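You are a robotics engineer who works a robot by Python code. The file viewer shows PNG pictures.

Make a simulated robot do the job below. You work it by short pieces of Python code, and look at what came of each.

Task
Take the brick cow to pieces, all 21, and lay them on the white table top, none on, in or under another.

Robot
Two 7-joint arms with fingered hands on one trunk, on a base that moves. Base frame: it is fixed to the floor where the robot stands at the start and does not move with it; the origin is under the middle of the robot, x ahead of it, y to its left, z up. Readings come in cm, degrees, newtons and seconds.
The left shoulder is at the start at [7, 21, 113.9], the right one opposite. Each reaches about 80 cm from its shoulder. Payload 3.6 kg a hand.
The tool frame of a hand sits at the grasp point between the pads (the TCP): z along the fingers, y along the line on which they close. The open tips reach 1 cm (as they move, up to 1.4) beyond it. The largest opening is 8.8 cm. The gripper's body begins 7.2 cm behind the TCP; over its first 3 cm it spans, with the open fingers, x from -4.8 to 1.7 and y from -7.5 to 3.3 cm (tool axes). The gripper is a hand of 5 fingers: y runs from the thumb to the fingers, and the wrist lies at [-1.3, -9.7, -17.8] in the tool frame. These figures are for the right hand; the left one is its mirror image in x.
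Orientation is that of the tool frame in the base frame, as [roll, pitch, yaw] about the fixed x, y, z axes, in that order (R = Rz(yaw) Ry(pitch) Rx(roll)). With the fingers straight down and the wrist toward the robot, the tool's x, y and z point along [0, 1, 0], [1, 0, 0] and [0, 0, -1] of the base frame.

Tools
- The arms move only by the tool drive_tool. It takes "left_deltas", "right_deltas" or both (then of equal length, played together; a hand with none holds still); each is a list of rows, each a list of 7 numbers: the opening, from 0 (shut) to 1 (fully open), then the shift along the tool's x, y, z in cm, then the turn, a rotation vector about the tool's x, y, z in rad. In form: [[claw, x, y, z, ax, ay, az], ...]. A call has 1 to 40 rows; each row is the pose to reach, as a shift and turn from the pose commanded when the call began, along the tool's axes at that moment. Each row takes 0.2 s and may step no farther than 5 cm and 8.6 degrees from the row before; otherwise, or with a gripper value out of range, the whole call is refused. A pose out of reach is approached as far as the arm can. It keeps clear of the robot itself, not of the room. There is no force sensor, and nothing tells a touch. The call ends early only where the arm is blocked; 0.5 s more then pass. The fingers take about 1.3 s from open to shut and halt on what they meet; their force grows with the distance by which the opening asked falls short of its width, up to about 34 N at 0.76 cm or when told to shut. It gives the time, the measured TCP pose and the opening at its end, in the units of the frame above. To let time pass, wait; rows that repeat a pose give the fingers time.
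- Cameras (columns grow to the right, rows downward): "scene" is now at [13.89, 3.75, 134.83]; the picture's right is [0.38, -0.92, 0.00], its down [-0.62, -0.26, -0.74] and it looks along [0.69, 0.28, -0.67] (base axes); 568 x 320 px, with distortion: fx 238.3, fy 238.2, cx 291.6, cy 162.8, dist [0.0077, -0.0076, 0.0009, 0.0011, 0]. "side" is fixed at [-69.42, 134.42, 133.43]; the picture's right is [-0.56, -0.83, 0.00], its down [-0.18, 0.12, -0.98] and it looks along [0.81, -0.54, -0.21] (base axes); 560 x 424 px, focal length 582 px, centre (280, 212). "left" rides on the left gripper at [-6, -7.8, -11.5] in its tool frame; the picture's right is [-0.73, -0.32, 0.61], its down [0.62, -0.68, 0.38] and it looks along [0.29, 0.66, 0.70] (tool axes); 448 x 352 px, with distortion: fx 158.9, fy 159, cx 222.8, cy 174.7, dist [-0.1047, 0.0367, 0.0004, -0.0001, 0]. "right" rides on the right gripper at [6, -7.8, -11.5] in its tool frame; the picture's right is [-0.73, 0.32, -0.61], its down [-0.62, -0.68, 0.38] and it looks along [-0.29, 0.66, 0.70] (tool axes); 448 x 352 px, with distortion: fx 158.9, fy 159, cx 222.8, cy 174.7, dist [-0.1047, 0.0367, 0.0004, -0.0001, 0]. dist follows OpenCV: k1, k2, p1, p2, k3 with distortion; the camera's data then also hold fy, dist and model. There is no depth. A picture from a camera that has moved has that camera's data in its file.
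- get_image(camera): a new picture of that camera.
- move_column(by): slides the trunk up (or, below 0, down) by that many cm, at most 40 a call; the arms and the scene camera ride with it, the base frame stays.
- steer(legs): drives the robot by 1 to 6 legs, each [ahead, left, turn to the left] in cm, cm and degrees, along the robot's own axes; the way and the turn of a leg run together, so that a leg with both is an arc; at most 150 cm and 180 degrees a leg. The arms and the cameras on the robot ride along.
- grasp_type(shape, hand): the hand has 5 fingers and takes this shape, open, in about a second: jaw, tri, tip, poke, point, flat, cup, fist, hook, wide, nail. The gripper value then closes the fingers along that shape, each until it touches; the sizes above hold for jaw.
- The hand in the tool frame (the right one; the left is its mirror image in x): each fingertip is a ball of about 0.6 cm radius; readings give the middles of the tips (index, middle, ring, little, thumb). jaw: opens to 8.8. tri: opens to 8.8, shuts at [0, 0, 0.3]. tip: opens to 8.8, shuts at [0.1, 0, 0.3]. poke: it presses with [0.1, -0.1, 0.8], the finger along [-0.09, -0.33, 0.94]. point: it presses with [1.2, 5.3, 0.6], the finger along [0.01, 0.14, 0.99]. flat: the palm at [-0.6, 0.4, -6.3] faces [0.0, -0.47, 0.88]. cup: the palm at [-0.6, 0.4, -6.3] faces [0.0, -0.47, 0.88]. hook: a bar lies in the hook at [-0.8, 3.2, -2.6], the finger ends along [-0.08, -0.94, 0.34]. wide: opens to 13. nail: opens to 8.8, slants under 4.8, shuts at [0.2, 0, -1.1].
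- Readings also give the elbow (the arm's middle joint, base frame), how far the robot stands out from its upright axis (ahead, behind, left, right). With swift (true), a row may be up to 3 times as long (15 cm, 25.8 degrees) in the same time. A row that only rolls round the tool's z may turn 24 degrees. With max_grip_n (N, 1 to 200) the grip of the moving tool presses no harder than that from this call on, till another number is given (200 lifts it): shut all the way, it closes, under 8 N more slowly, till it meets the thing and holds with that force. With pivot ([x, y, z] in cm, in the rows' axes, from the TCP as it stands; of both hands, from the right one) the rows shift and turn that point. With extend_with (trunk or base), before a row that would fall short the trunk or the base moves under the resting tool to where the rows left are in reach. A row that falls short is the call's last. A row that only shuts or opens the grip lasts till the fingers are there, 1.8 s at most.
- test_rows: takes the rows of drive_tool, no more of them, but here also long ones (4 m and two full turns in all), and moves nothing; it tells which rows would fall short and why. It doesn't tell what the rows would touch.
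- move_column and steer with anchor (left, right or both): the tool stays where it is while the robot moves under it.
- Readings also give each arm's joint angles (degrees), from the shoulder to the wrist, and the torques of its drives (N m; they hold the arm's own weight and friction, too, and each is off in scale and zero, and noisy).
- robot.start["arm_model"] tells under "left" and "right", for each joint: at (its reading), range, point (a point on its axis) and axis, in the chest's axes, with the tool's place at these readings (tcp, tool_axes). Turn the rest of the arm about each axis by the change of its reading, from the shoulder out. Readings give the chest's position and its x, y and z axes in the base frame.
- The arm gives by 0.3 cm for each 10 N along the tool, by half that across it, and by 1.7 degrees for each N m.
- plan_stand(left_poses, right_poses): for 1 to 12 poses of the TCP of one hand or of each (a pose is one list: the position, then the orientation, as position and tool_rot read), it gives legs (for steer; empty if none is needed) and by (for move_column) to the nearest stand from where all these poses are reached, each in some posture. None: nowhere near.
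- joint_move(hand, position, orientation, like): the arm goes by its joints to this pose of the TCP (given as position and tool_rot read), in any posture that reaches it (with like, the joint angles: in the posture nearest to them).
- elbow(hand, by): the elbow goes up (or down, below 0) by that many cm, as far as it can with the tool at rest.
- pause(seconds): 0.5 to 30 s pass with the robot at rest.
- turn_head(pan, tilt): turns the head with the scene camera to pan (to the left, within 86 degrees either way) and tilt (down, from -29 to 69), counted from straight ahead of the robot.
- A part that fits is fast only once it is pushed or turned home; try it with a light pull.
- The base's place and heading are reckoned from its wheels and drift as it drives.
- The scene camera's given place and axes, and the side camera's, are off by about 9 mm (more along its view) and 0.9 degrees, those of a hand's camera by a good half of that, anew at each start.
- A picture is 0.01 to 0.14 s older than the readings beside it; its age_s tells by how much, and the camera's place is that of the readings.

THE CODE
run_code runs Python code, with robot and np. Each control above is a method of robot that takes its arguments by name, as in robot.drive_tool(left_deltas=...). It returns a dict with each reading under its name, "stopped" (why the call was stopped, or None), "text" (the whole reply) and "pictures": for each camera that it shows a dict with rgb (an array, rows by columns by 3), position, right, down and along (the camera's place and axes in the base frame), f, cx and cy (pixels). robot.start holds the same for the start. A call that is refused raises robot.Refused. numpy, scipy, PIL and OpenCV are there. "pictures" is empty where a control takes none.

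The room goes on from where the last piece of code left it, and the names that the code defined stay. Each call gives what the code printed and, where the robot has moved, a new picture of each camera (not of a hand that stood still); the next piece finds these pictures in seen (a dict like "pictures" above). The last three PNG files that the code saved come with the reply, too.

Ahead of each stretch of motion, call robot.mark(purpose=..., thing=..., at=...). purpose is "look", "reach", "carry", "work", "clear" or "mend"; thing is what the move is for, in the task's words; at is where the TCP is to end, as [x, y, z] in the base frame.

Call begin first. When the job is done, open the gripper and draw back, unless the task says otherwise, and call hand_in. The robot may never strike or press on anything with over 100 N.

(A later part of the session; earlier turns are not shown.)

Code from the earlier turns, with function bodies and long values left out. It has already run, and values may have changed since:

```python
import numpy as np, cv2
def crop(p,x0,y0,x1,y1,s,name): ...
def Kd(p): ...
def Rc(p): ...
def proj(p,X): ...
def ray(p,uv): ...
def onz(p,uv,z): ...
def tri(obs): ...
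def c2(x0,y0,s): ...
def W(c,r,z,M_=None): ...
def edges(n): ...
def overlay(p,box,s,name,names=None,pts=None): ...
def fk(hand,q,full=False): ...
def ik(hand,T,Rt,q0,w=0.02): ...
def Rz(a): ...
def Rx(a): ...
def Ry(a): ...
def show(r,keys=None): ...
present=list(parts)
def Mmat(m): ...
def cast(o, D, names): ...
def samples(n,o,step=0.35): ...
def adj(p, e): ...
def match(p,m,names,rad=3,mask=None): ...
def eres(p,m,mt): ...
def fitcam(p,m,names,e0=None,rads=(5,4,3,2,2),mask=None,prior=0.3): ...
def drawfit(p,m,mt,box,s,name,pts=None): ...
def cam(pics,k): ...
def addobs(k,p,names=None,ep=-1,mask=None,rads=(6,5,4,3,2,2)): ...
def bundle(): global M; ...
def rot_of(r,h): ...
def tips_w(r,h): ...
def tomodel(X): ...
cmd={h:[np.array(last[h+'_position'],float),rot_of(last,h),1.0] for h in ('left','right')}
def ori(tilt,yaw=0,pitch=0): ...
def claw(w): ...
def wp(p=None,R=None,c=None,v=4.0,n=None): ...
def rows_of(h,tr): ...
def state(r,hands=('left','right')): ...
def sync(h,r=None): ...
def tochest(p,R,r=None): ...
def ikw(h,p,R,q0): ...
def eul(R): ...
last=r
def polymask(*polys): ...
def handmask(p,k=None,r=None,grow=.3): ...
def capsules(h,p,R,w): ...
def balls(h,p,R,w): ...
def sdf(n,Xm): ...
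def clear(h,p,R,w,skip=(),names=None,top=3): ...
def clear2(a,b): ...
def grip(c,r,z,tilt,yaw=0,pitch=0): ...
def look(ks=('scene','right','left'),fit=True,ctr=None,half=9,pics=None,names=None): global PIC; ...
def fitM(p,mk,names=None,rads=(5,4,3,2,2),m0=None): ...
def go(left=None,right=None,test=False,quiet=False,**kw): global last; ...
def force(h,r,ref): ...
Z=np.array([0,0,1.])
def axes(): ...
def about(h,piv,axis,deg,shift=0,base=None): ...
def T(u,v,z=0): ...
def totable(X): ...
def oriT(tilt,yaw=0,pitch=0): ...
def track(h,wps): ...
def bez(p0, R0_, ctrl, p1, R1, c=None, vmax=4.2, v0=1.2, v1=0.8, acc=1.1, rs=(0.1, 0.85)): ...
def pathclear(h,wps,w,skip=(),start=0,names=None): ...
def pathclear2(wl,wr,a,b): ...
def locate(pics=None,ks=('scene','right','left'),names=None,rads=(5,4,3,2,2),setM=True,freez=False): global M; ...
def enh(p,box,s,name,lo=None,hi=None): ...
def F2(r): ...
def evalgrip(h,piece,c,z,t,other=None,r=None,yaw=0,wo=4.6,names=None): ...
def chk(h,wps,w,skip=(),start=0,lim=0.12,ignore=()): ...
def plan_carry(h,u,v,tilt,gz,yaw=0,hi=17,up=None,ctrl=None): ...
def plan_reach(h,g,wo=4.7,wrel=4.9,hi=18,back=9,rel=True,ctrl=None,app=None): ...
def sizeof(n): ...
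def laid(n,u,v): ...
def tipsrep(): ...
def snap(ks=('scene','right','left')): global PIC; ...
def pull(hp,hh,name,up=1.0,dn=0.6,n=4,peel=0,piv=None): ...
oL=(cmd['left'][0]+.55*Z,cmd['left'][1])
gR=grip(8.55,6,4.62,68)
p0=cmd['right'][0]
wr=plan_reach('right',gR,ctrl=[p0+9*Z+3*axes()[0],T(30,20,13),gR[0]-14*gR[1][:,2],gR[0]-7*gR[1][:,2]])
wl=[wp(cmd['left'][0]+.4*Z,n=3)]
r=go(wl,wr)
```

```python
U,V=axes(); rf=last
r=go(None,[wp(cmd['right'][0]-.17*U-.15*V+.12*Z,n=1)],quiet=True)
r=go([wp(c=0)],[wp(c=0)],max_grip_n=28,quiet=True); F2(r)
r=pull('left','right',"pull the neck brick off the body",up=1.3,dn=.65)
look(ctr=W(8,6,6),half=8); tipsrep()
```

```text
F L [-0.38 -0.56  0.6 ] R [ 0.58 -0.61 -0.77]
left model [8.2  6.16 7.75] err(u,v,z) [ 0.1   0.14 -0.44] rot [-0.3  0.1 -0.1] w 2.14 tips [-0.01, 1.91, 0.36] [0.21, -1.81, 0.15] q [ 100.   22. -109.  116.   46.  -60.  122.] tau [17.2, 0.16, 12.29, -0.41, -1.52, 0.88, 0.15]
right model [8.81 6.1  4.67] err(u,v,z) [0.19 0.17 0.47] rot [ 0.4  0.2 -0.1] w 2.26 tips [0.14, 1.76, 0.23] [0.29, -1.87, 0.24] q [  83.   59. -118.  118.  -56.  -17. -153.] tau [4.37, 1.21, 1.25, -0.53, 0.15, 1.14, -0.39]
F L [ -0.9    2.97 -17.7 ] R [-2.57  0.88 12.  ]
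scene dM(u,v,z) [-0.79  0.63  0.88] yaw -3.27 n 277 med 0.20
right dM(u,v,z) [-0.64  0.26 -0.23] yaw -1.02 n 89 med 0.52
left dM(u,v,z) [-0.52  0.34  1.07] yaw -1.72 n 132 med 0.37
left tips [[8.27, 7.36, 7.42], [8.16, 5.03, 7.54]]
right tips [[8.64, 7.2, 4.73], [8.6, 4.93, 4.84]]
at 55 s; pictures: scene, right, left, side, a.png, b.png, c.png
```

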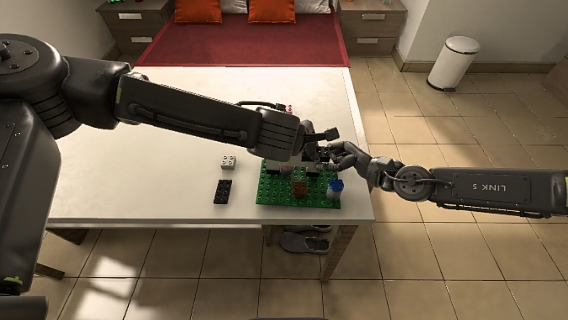

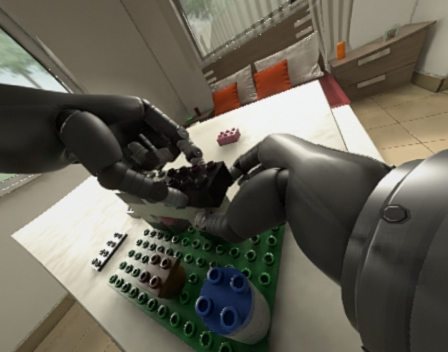

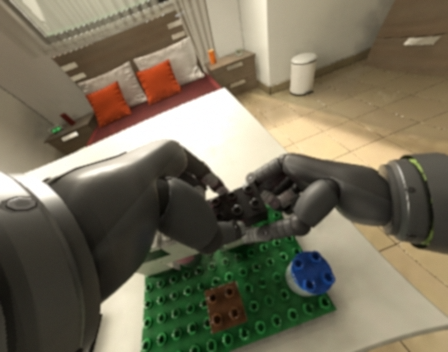

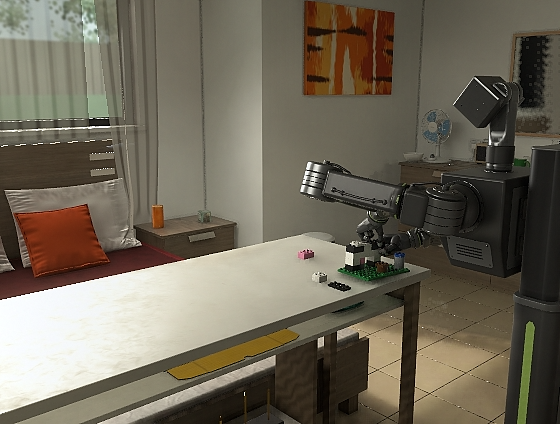

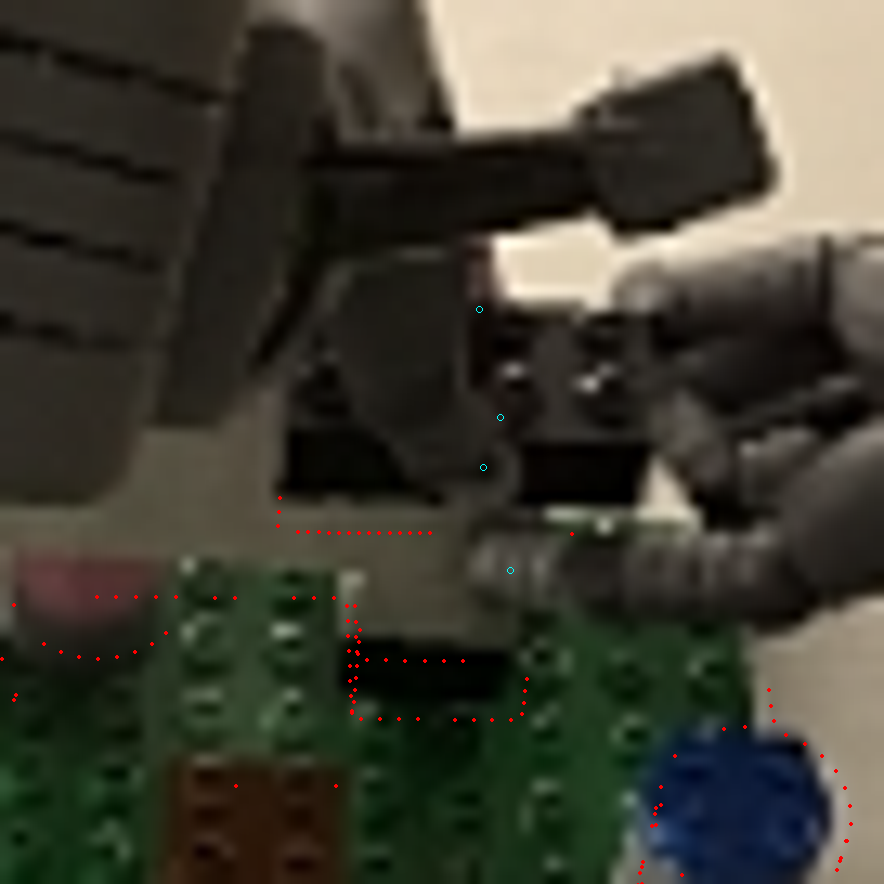

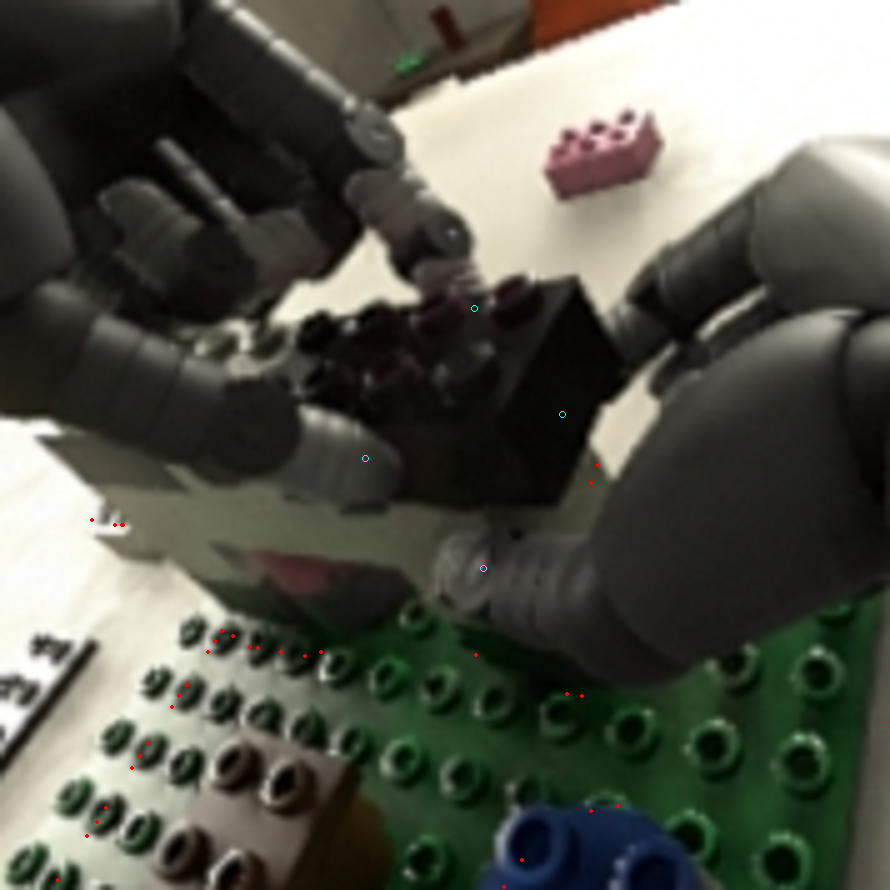

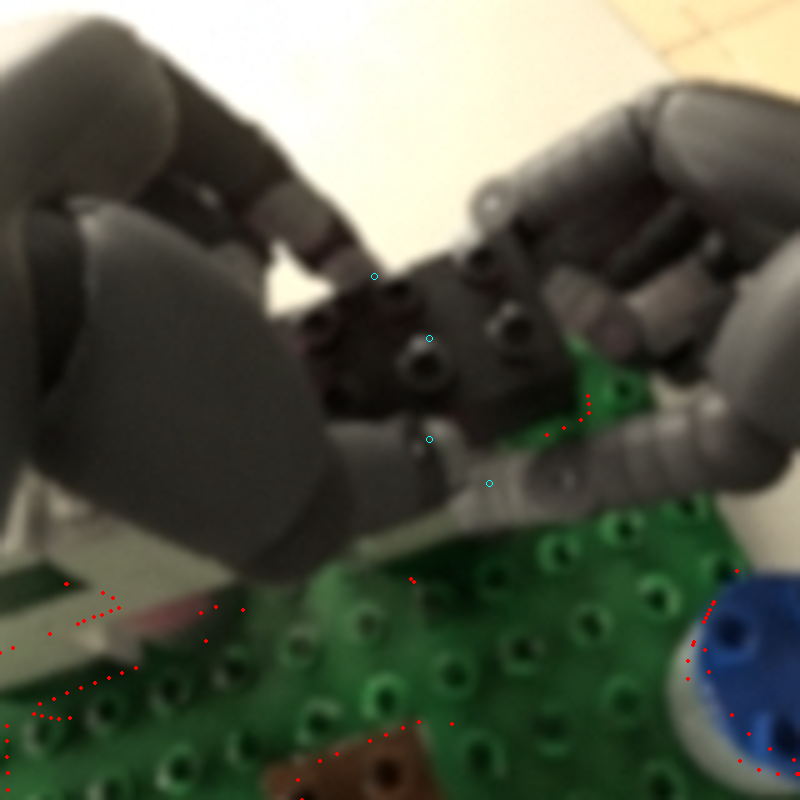

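```python
r=pull('left','right',"peel the neck brick off the body",up=0.0,dn=.6,n=3,peel=5,piv=W(8,5,6.2))
look(ctr=W(8,6,6),half=8); tipsrep()
```

```text
left model [8.07 5.88 8.28] err(u,v,z) [-0.12 -0.14 -0.05] rot [0.1 0.1 0.1] w 2.12 tips [0.02, 1.8, 0.34] [-0.19, -1.89, 0.14] q [  99.   22. -109.  119.   38.  -63.  126.] tau [10.84, 0.32, 6.13, -0.35, -0.39, 0.1, -0.07]
right model [8.82 6.01 4.44] err(u,v,z) [0.21 0.01 0.84] rot [ 0.8  0.3 -0.2] w 2.31 tips [0.11, 1.9, 0.37] [0.4, -1.76, 0.2] q [  82.   59. -117.  117.  -58.  -17. -152.] tau [3.64, -0.18, -0.32, -0.54, 0.24, 1.65, -0.58]
F L [-1.15  0.19 -1.82] R [ 1.51 -1.27 16.89]
scene dM(u,v,z) [-0.31  0.49  0.05] yaw -1.52 n 236 med 0.18
right dM(u,v,z) [-0.36  0.51  0.02] yaw -1.74 n 116 med 0.34
left dM(u,v,z) [-0.28  0.24  0.13] yaw -1.43 n 108 med 0.37
left tips [[8.1, 7.02, 8.13], [8.25, 4.71, 8.07]]
right tips [[8.58, 7.19, 4.43], [8.61, 4.9, 4.72]]
at 57 s; pictures: scene, right, left, side, a.png, b.png, c.png
```

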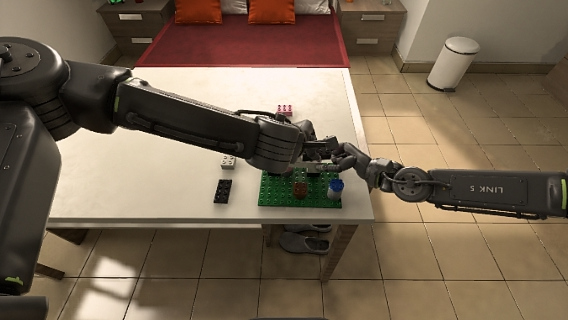

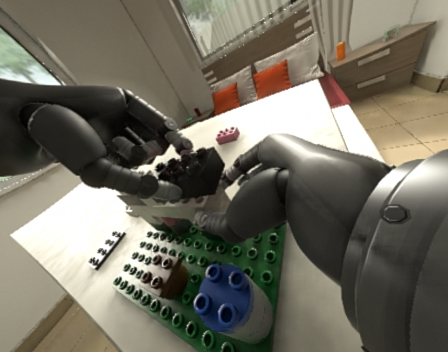

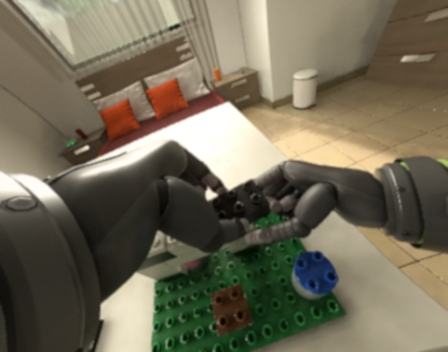

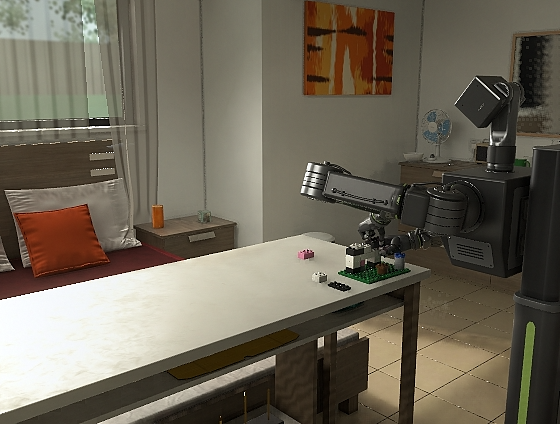

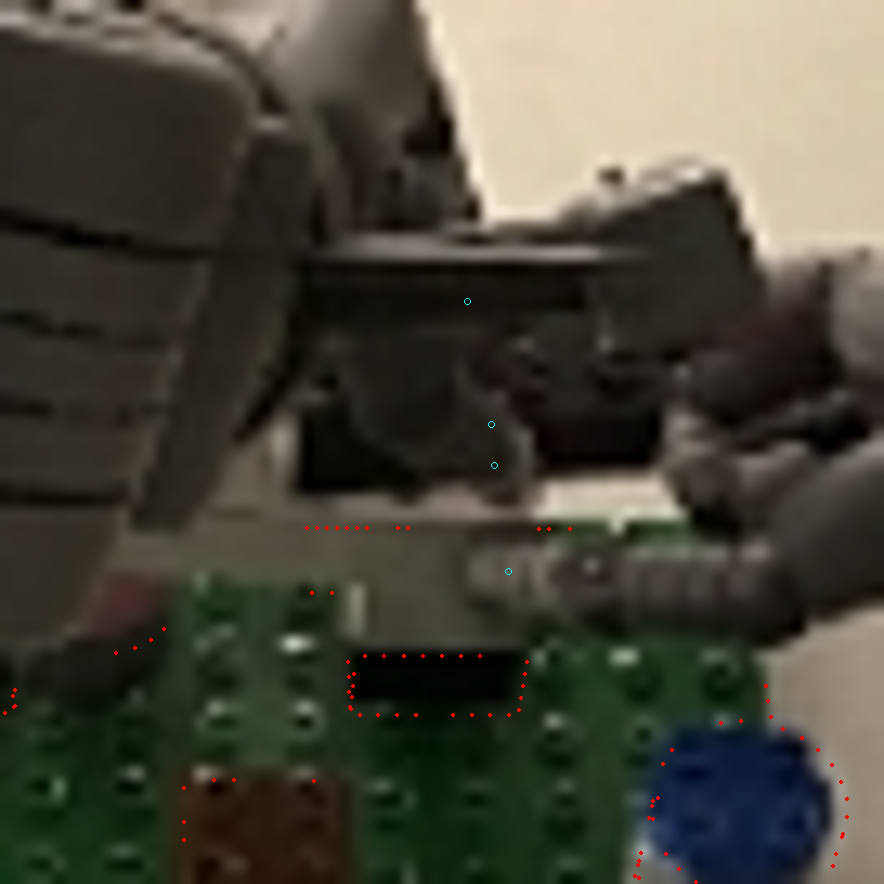

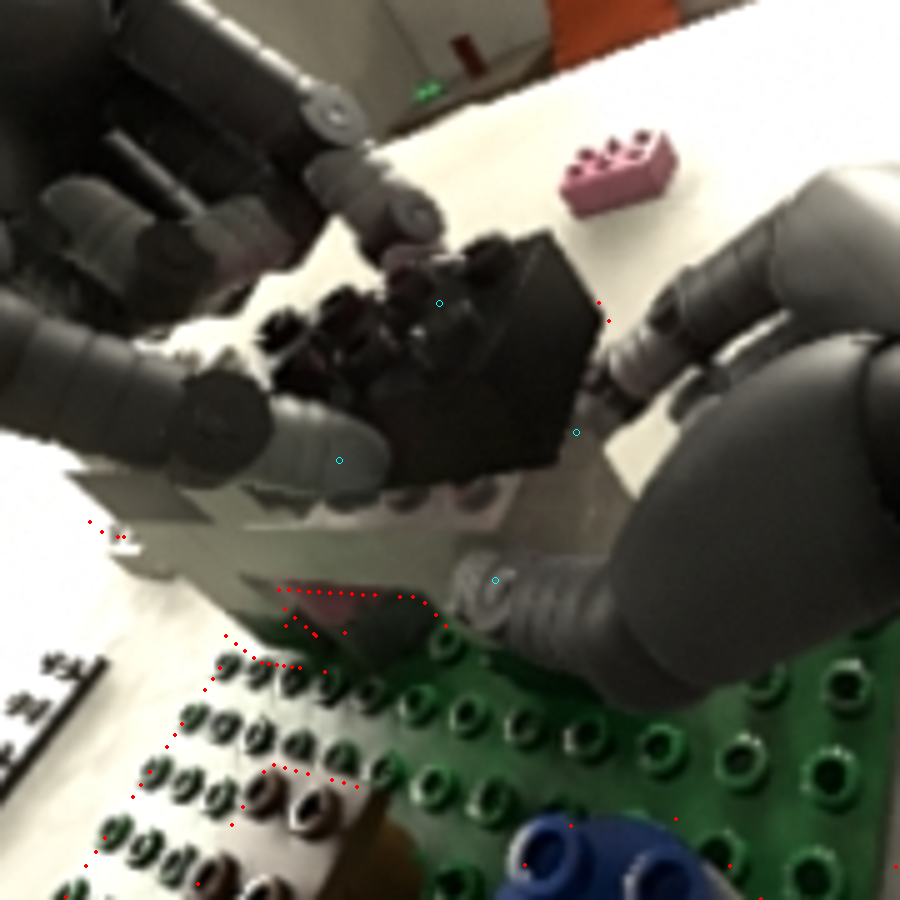

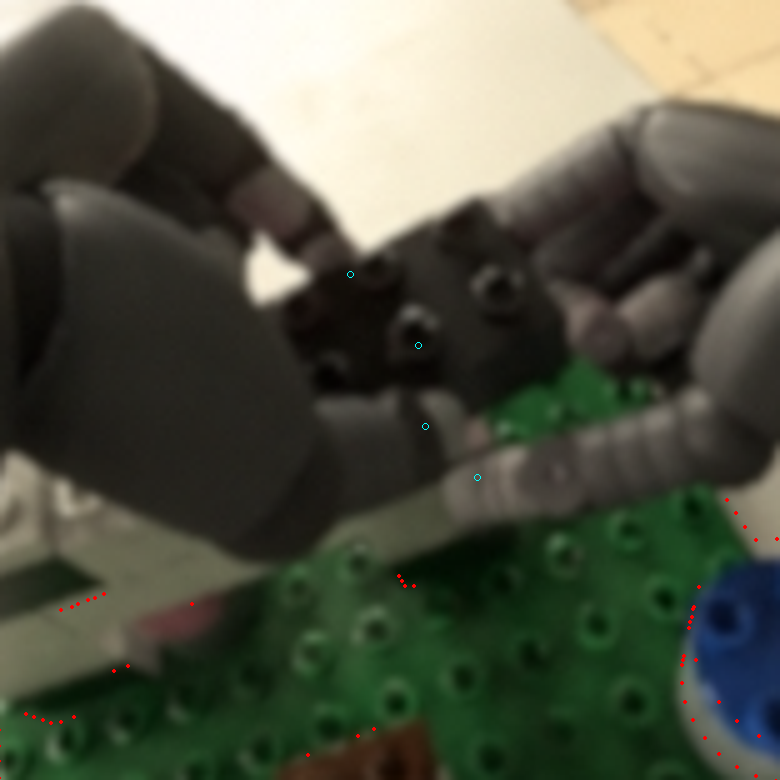

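```python
present.remove('neck'); locate(); tipsrep()
print(evalgrip('right','spot',3.3,8.1,35,grip(2.35,6,6.55,-48)),evalgrip('left','rump',2.35,6.55,-48))
U,V=axes()
wl=plan_carry('left',-9.5,20.5,-19,1.2,hi=19)
gR=grip(3.3,6,8.1,35); p0=cmd['right'][0]
wr=[wp(p0+1.1*Z,n=2),wp(c=claw(4.7),n=3)]
save=list(cmd['right']); cmd['right']=list(track('right',wr)[-1]); p1,Ra,_=cmd['right']
wr2=bez(p1,Ra,[p1-4*Ra[:,2]+2*Z,W(9,6,15),gR[0]-7*gR[1][:,2]],gR[0],gR[1]); cmd['right']=save
chk('left',wl,3.1); chk('right',wr+wr2,4.7,start=5); print(pathclear2(wl,wr+wr2,3.1,4.7)); go(wl,wr+wr2,test=True)
```

```text
plate moved (u,v,z) [-0.02  0.12  0.  ] yaw -1.54 | total [-0.21  0.25  0.03] -1.5 {'scene': (235, 0.42), 'right': (100, 0.86), 'left': (95, 0.66)}
left tips [[8.09, 7.0, 8.13], [8.3, 4.7, 8.07]]
right tips [[8.57, 7.19, 4.43], [8.65, 4.9, 4.71]]
([(0.25, 'rump', 't3'), (0.86, 'mid', 't3'), (1.02, 'spot', 'i2')], (0.73, 't3', 't3', 'cams', 5.8)) ([(-0.03, 'rump', 'm2'), (0.51, 'bodyR', 't3'), (0.61, 'spot', 't3')], None)
left clear [(0.45, 'table', 't3', 11), (1.05, 'table', 't3', 10)]
right clear [(0.66, 'spot', 't3', 13), (0.7, 'spot', 't3', 12)]
((3.66, 't3', 't2'), 0)
14 rows: ['right hand would fall short: row 9, 10, 11, 12, 13, 14 (row 9: joint 3, 7 at its end (1 is at the shoulder); short by 0.9 cm and 3.0 degrees; the last pose is in reach with the trunk moved by -10.0 cm; with extend_with the robot looks for a place from which the rows are in reach)']
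at 57 s; pictures: scene, side
```

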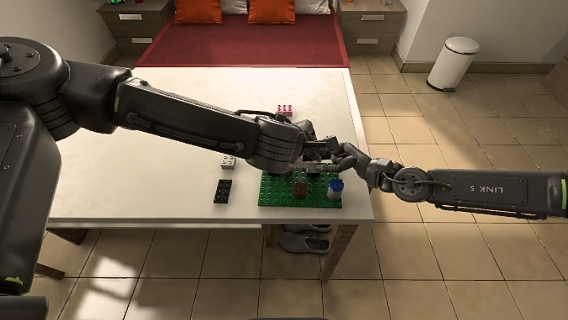

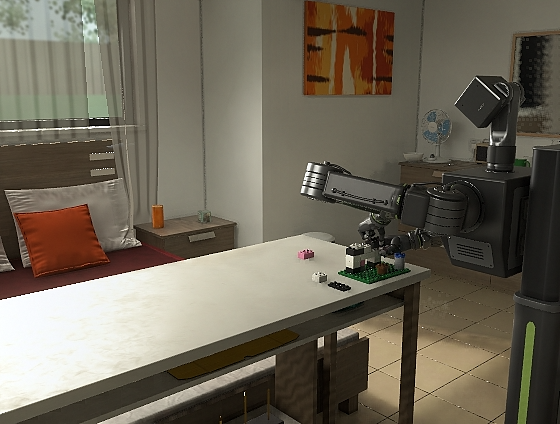

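```python
for ctrl,rs in [([p1-8*Ra[:,2],W(12,6,18),gR[0]-7*gR[1][:,2]],(.3,.9)),([p1-8*Ra[:,2],W(12,10,16),gR[0]-7*gR[1][:,2]],(.1,.85)),([p1-6*Ra[:,2],W(13,14,14),W(7,10,15),gR[0]-7*gR[1][:,2]],(.1,.85)),([p1-6*Ra[:,2],W(13,3,16),gR[0]-7*gR[1][:,2]],(.1,.85)),([p1-6*Ra[:,2],W(14,6,12),gR[0]-7*gR[1][:,2]],(.0,.6)),([p1-4*Ra[:,2],W(9,6,20),gR[0]-9*gR[1][:,2]],(.5,.95))]:
    w2=bez(p1,Ra,ctrl,gR[0],gR[1],rs=rs); go(None,wr+w2,test=True)
```

```text
15 rows: ['right hand would fall short: row 10, 11, 12, 13, 14, 15 (row 10: joint 3, 7 at its end (1 is at the shoulder); short by 0.6 cm and 2.0 degrees; the last pose is in reach with the trunk moved by -10.0 cm; with extend_with the robot looks for a place from which the rows are in reach)']
14 rows: ['right hand would fall short: row 9, 10, 11, 12, 13, 14 (row 9: joint 3, 7 at its end (1 is at the shoulder); short by 1.0 cm and 2.0 degrees; the last pose is in reach with the trunk moved by -10.0 cm; with extend_with the robot looks for a place from which the rows are in reach)']
15 rows: ['right hand would fall short: row 10, 11, 12, 13, 14, 15 (row 10: joint 3, 7 at its end (1 is at the shoulder); short by 0.9 cm and 2.0 degrees; the last pose is in reach with the trunk moved by -10.0 cm; with extend_with the robot looks for a place from which the rows are in reach)']
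14 rows: ['right hand would fall short: row 9, 10, 11, 12, 13, 14 (row 9: joint 3, 7 at its end (1 is at the shoulder); short by 2.7 cm and 6.0 degrees; the last pose is in reach with the trunk moved by -10.0 cm; with extend_with the robot looks for a place from which the rows are in reach)']
15 rows: ['right hand would fall short: row 8, 9, 10, 11, 12, 13, 14, 15 (row 8: joint 3, 7 at its end (1 is at the shoulder); short by 0.4 cm and 1.0 degrees; the last pose is in reach with the trunk moved by -10.0 cm; with extend_with the robot looks for a place from which the rows are in reach)']
15 rows: ['right hand would fall short: row 13, 14, 15 (row 13: joint 3, 7 at its end (1 is at the shoulder); short by 1.9 cm and 8.0 degrees; the last pose is in reach with the trunk moved by -10.0 cm; with extend_with the robot looks for a place from which the rows are in reach)']
at 57 s; pictures: scene, side
```

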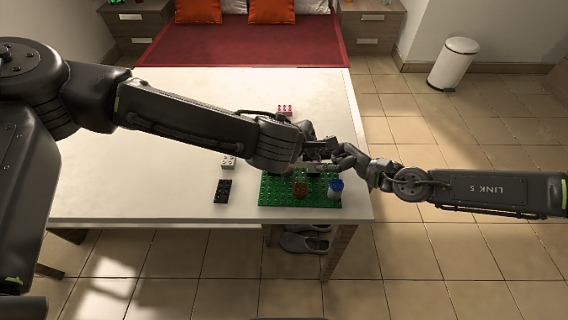

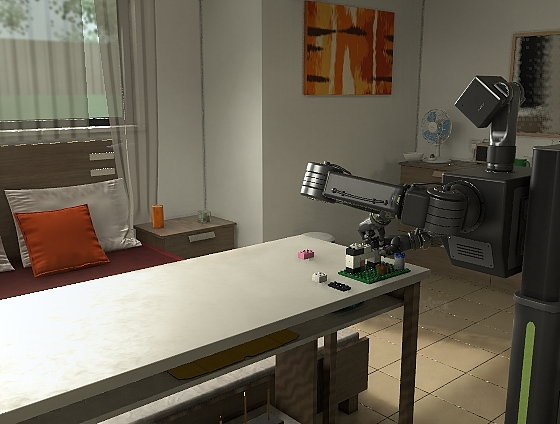

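```python
w2=bez(p1,Ra,[p1-4*Ra[:,2]],W(11.5,6,14.5),Ra,v1=2)
chk('right',wr+w2,4.7,start=5); print(pathclear2(wl,wr+w2,3.1,4.7)); assert go(wl,wr+w2,test=True)
robot.mark(purpose="carry",thing="cow's black neck brick",at=list(wl[-1]['p']))
r=go(wl,wr+w2,max_grip_n=14); laid('neck',-9.8,20.5)
look(ks=('left','scene','right'),fit=False,ctr=T(-9.5,20.5,1),half=7); locate()
gR=grip(3.3,6,8.1,35); pre=gR[0]-8*gR[1][:,2]
qa=np.array(last['right_joint angles']); qb,e,mg=ikw('right',pre,gR[1],[80,45,-90,122,-135,50,-80]); print(qa,qb,e,mg)
Ach=np.array(last['chest axes']).T
for t in np.linspace(0,1,9):
    p,R=fk('right',qa+(qb-qa)*t); p=Ach@p+last['chest position']; print(tomodel(p),clear('right',p,Ach@R,4.7,top=1))
```

```text
right clear [(0.74, 'bodyF', 't3', 5), (0.85, 'lid', 't2', 5)]
((3.66, 't3', 't2'), 0)
12 rows: ['every row is in reach']
left model [-6.03 12.43  0.89] err(u,v,z) [0.08 0.06 0.08] rot [-0.1 -0.   0.2] w 2.29 tips [0.07, 1.73, 0.26] [-0.05, -2.08, 0.31] q [  98.   47. -120.   99.   58.  -32.   81.] tau [12.05, -0.81, 6.06, -0.38, -0.07, 0.3, -0.1]
right model [11.63  6.03 14.38] err(u,v,z) [ 0.21  0.05 -0.12] rot [-0.1 -0.  -0.1] w 4.73 tips [0.01, 2.93, 0.4] [0.04, -3.03, 0.22] q [ 109.   70. -128.  125.  -47.   -4. -153.] tau [8.66, -2.87, 6.91, 0.96, 0.03, -0.29, -0.14]
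plate moved (u,v,z) [0.14 0.03 0.  ] yaw -0.05 | total [-0.08  0.28  0.03] -1.5 {'scene': (404, 0.51), 'right': (275, 0.23)}
[ 109.    70.  -128.3  125.1  -46.6   -4.5 -152.7] [  96.27   48.7   -95.32  127.32 -126.56   54.07  -73.66] 0.0006413867399480971 16.68375236530983
[11.58  5.92 14.43] [(8.72, 'bodyF', 't3')]
[ 9.92  4.52 14.5 ] [(7.65, 'bodyF', 'i3')]
[ 8.75  3.35 14.03] [(6.14, 'mid', 'i3')]
[ 7.99  2.58 13.29] [(4.89, 'mid', 'i3')]
[ 7.51  2.34 12.56] [(4.0, 'mid', 'i3')]
[ 7.2   2.64 12.11] [(3.24, 'mid', 'i3')]
[ 6.93  3.44 12.21] [(3.05, 'mid', 'i3')]
[ 6.63  4.63 13.09] [(4.04, 'mid', 'i3')]
[ 6.28  6.05 14.9 ] [(6.16, 'mid', 't3')]
at 61 s; pictures: scene, right, left, side, a.png, b.png, c.png
```

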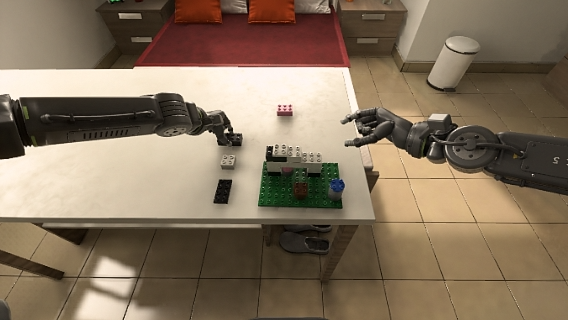

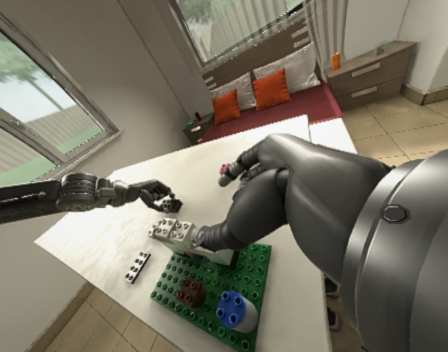

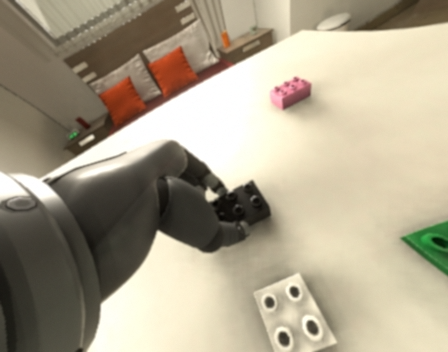

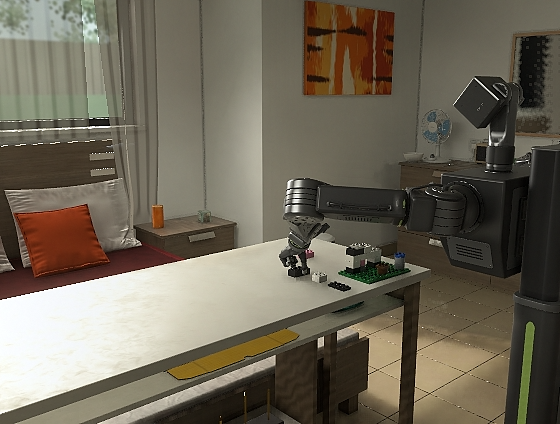

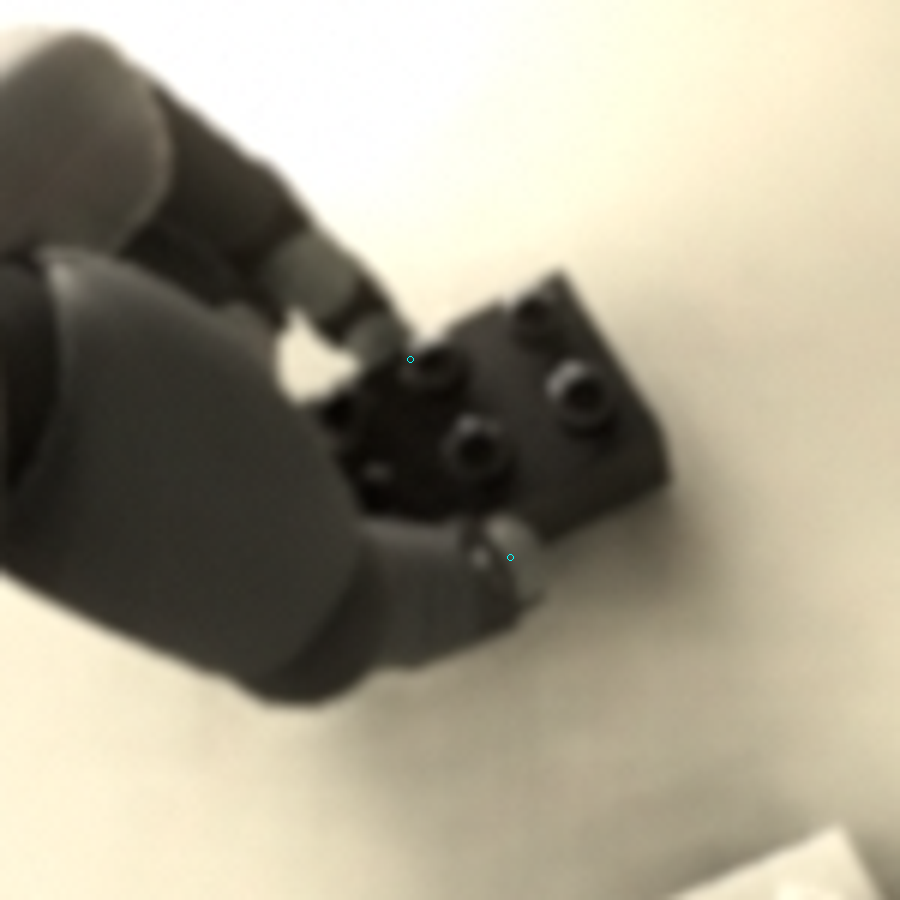

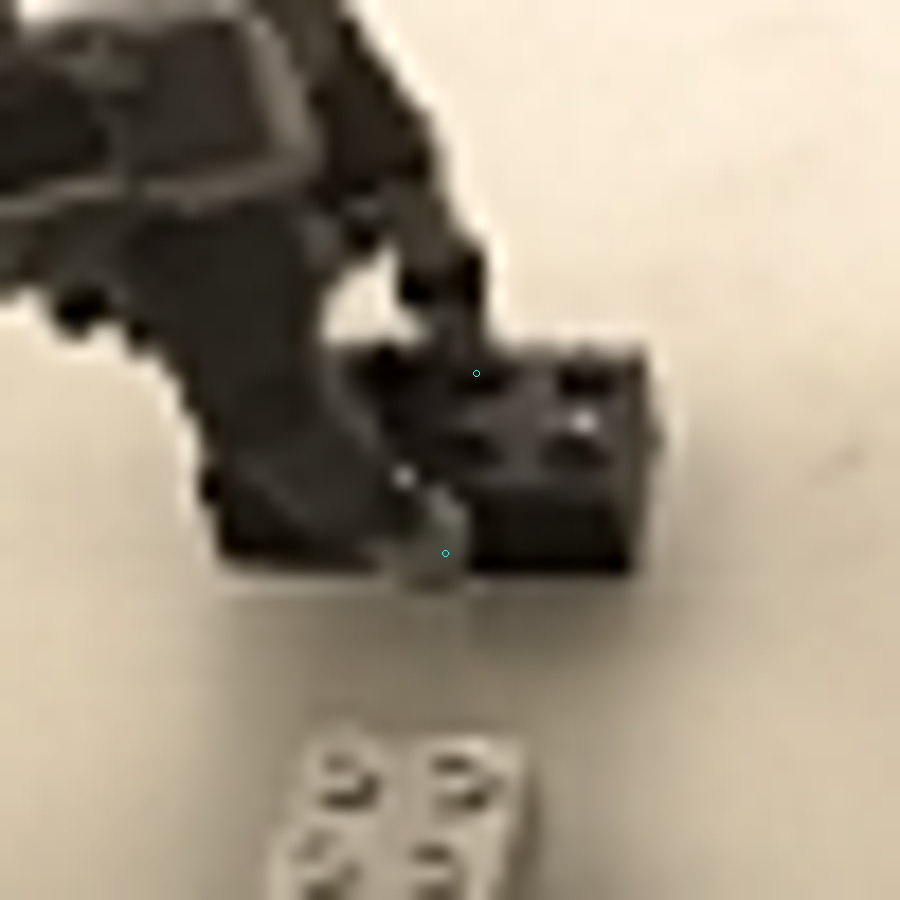

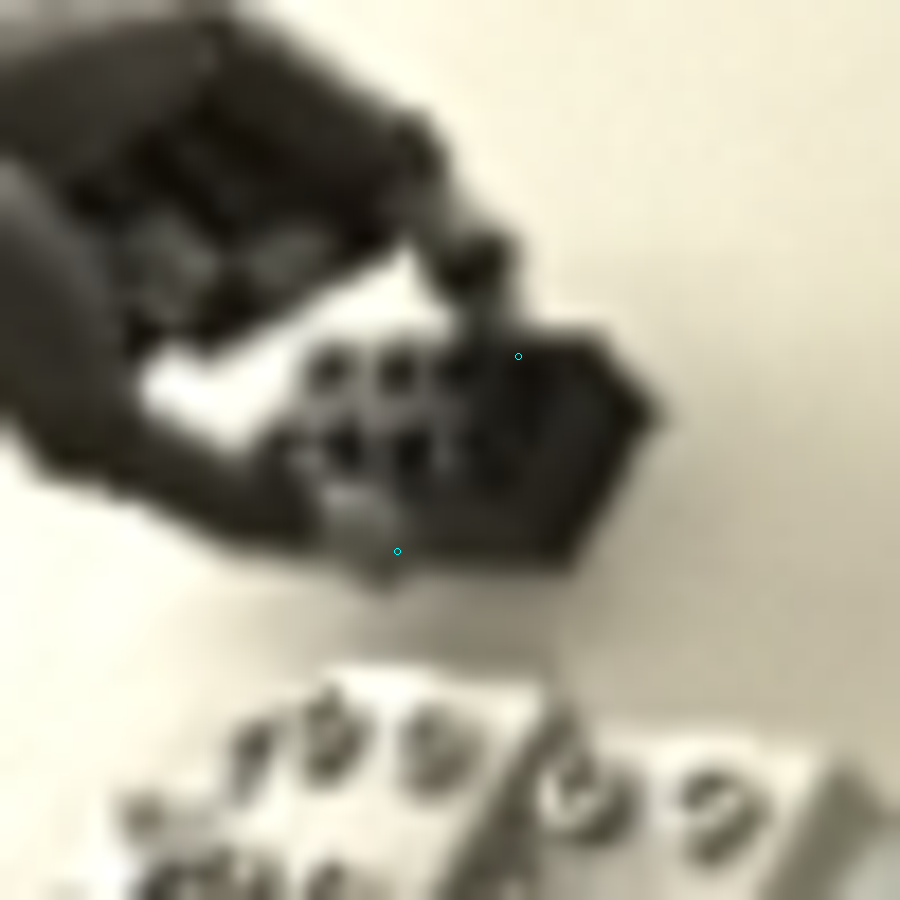

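```python
gL=grip(2.05,6,6.6,-48); gR=grip(3.25,6,8.1,35); print(evalgrip('left','rump',2.05,6.6,-48,gR))
p1,Ra,_=cmd['right']
wr=bez(p1,Ra,[W(8,6,16),gR[0]-7*gR[1][:,2]],gR[0],gR[1])
if not go(None,wr,test=True):
    robot.mark(purpose="reach",thing="cow's white spot plate",at=list(gR[0]))
    r=robot.joint_move(hand='right',position=[float(a) for a in pre],orientation=eul(gR[1]),like=[90,48,-92,126,-130,53,-75]); last=r
    cmd['right'][:2]=[pre,gR[1]]; print(r['stopped']); state(r,['right'])
    wr=[wp(n=6)]+bez(pre,gR[1],[],gR[0],gR[1],v1=.6)
p0=cmd['left'][0]
wl=plan_reach('left',gL,ctrl=[p0+9*Z,T(-9,11,14),gL[0]-7*gL[1][:,2]])
chk('left',wl,None,start=3); chk('right',wr,4.7); print(pathclear2(wl,wr,4.7,4.7)); assert go(wl,wr,test=True)
robot.mark(purpose="reach",thing="cow's white spot plate and black rump brick",at=list(gR[0]))
r=go(wl,wr); look(ctr=W(3,6,7),half=7); locate(); tipsrep()
```

```text
([(0.43, 'rump', 'm2'), (0.55, 'bodyR', 't3'), (0.65, 'spot', 't3')], (1.0, 't3', 't3', 'cams', 6.2))
8 rows: ['right hand would fall short: row 4, 5, 6, 7, 8 (row 4: joint 3, 7 at its end (1 is at the shoulder); short by 1.7 cm and 5.0 degrees; another posture of the arm reaches the last pose; with extend_with the robot looks for a place from which the rows are in reach)']
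None
right model [ 6.15  6.03 14.95] err(u,v,z) [-0.2  -0.02  0.05] rot [-0.2 -0.1  0.3] w 4.73 tips [0.01, 2.93, 0.4] [0.04, -3.03, 0.22] q [  90.   49.  -89.  128. -127.   57.  -77.] tau [11.01, -1.31, 7.55, -0.17, -0.33, -0.32, -0.11]
left clear [(0.43, 'rump', 'm2', 12), (0.65, 'rump', 't3', 10)]
right clear [(0.66, 'spot', 't3', 10), (0.71, 'spot', 't3', 9)]
((1.0, 't3', 't3'), 12)
13 rows: ['every row is in reach']
left model [1.95 6.03 6.78] err(u,v,z) [ 0.07 -0.03 -0.02] rot [0.  0.  0.1] w 4.59 tips [0.02, 2.88, 0.31] [0.0, -3.02, 0.34] q [  81.   53. -100.  123.   30.  -31.  116.] tau [9.12, 0.58, 6.32, 1.47, -0.27, 0.36, -0.03]
right model [3.25 5.97 8.13] err(u,v,z) [-0.17 -0.12 -0.22] rot [-0.1 -0.1  0.3] w 4.73 tips [0.01, 2.93, 0.4] [0.04, -3.03, 0.22] q [  81.   40.  -92.  123. -142.   58.  -69.] tau [11.69, 0.09, 7.59, 1.43, -0.32, -0.16, -0.21]
scene dM(u,v,z) [-0.13  0.08  0.03] yaw 0.07 n 307 med 0.14
right dM(u,v,z) [-0.26  0.01 -0.05] yaw 0.21 n 139 med 0.31
left dM(u,v,z) [-0.1  -0.02  0.04] yaw 0.32 n 94 med 0.31
plate moved (u,v,z) [-0.19  0.06  0.  ] yaw 0.20 | total [-0.26  0.34  0.03] -1.3 {'scene': (303, 0.2), 'right': (137, 0.46), 'left': (83, 0.49)}
left tips [[2.21, 7.81, 6.56], [2.23, 4.12, 6.55]]
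right tips [[3.22, 7.77, 7.8], [3.28, 4.05, 7.98]]
at 67 s; pictures: scene, right, left, side, a.png, b.png, c.png
```

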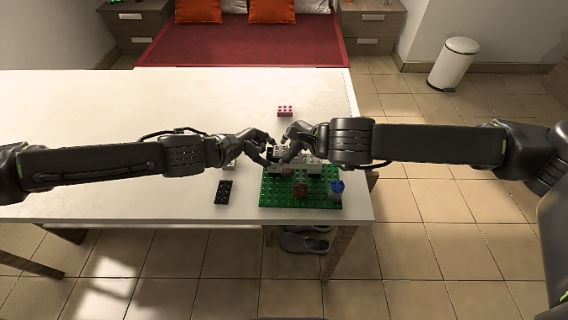

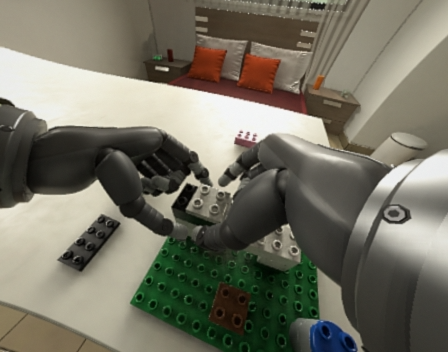

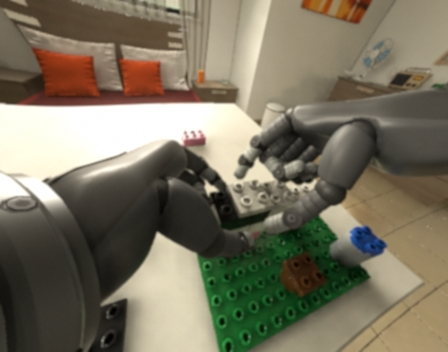

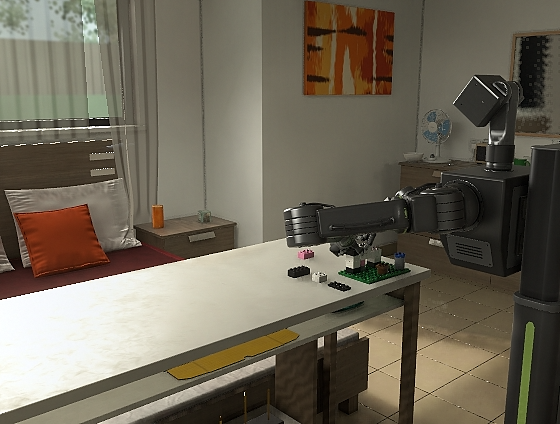

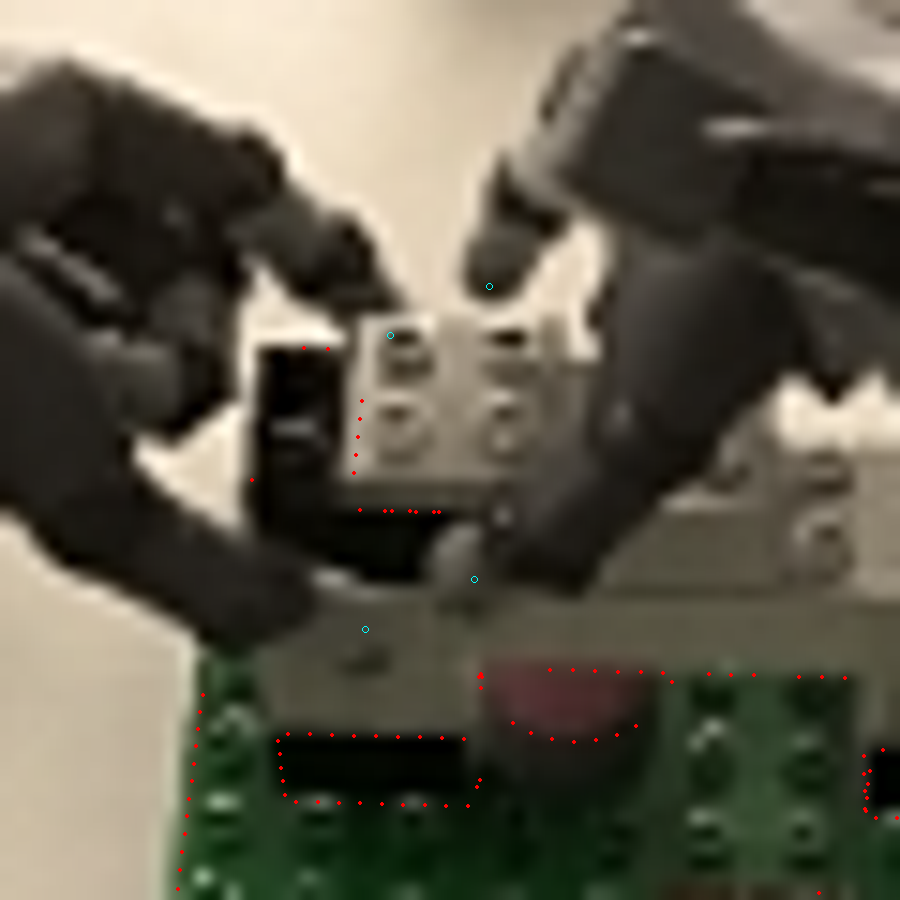

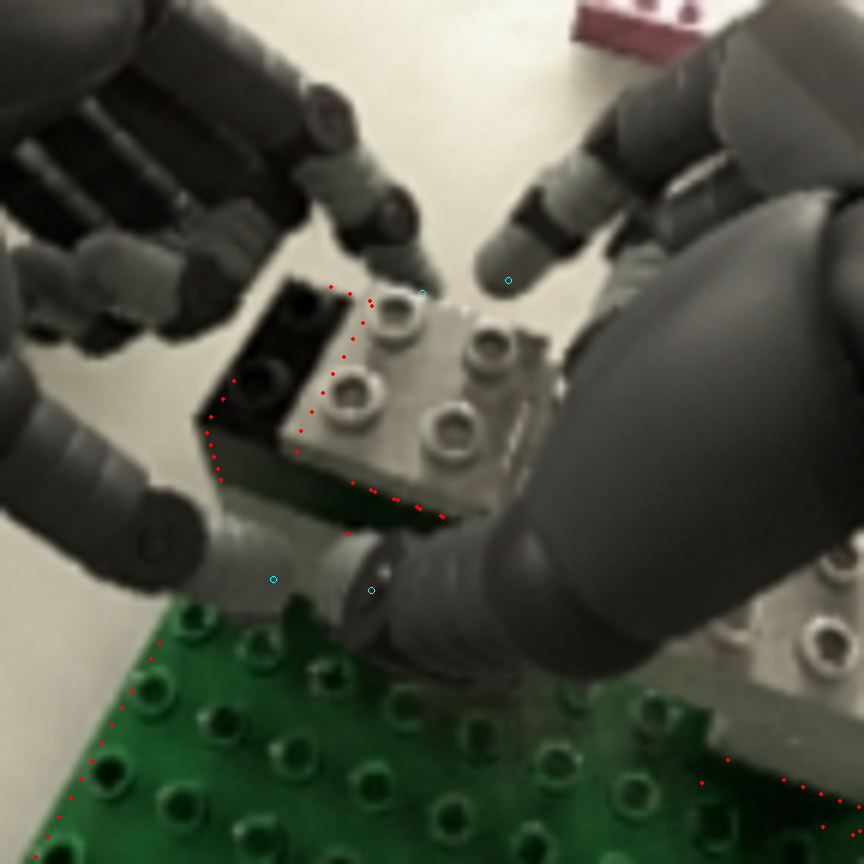

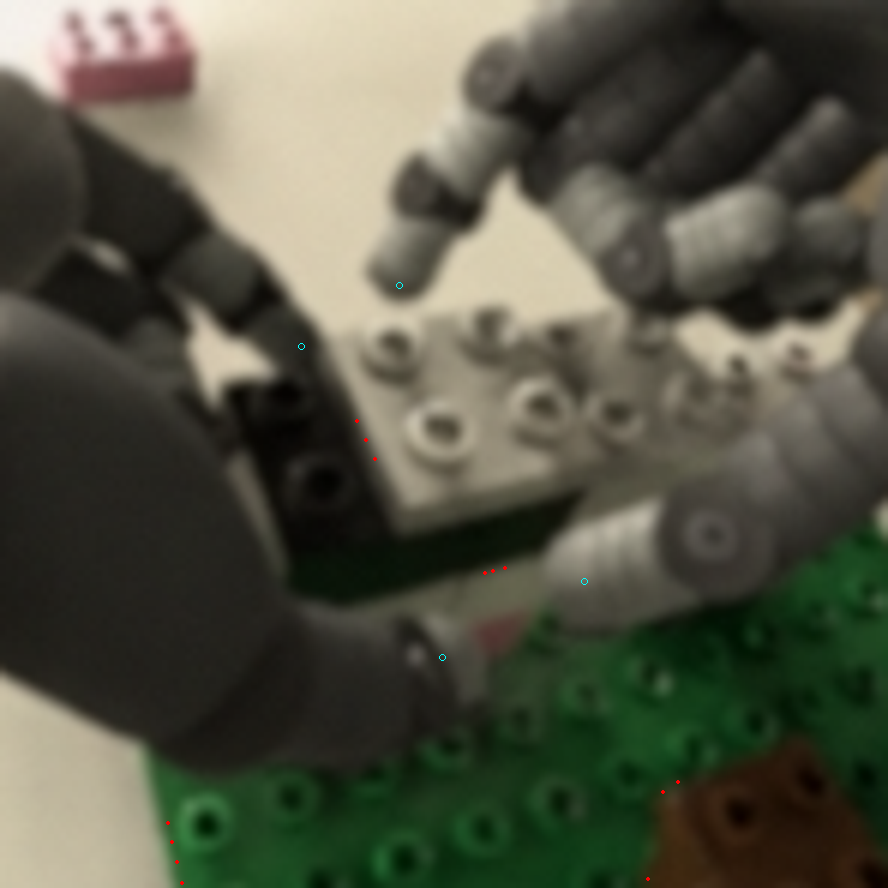

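```python
U,V=axes(); rf=last
r=go(None,[wp(cmd['right'][0]+.1*V+.13*Z,n=1)],quiet=True)
r=go([wp(c=0)],[wp(c=0)],max_grip_n=25,quiet=True); F2(r); tipsrep()
r=pull('right','left',"peel the white spot plate off the rump",up=0.8,dn=.65,peel=5,piv=W(3,5,7.68))
look(ctr=W(3,6,7),half=7); tipsrep()
```

```text
F L [ 3.35  1.21 -2.64] R [ 2.19 -0.45  8.44]
left tips [[2.23, 7.09, 6.55], [2.2, 4.75, 6.62]]
right tips [[3.29, 6.8, 8.68], [3.2, 5.07, 8.7]]
left model [2.02 5.95 6.66] err(u,v,z) [-0.02 -0.12  0.51] rot [ 0.3 -0.2 -0. ] w 2.33 tips [-0.06, 1.74, 0.37] [-0.19, -1.96, 0.16] q [  81.   53. -102.  123.   29.  -30.  118.] tau [6.36, 1.38, 2.38, 0.1, 0.11, -0.76, -0.27]
right model [3.5  6.   9.41] err(u,v,z) [ 0.03 -0.06 -0.01] rot [-0.1  0.  -0.1] w 1.55 tips [0.09, 1.21, 0.34] [0.09, -1.5, 0.23] q [  81.   40.  -92.  126. -148.   60.  -67.] tau [10.61, -0.24, 7.15, 1.2, -0.3, -0.26, -0.21]
F L [1.67 0.04 8.18] R [ 2.29 -1.52  2.26]
scene dM(u,v,z) [ 0.25 -0.12  0.08] yaw 0.83 n 321 med 0.14
right dM(u,v,z) [ 0.33 -0.2  -0.08] yaw 0.87 n 203 med 0.30
left dM(u,v,z) [ 0.14 -0.23 -0.06] yaw 1.11 n 135 med 0.30
left tips [[2.22, 7.04, 6.47], [2.17, 4.72, 6.68]]
right tips [[3.34, 6.76, 9.29], [3.37, 5.07, 9.14]]
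at 71 s; pictures: scene, right, left, side, a.png, b.png, c.png
```

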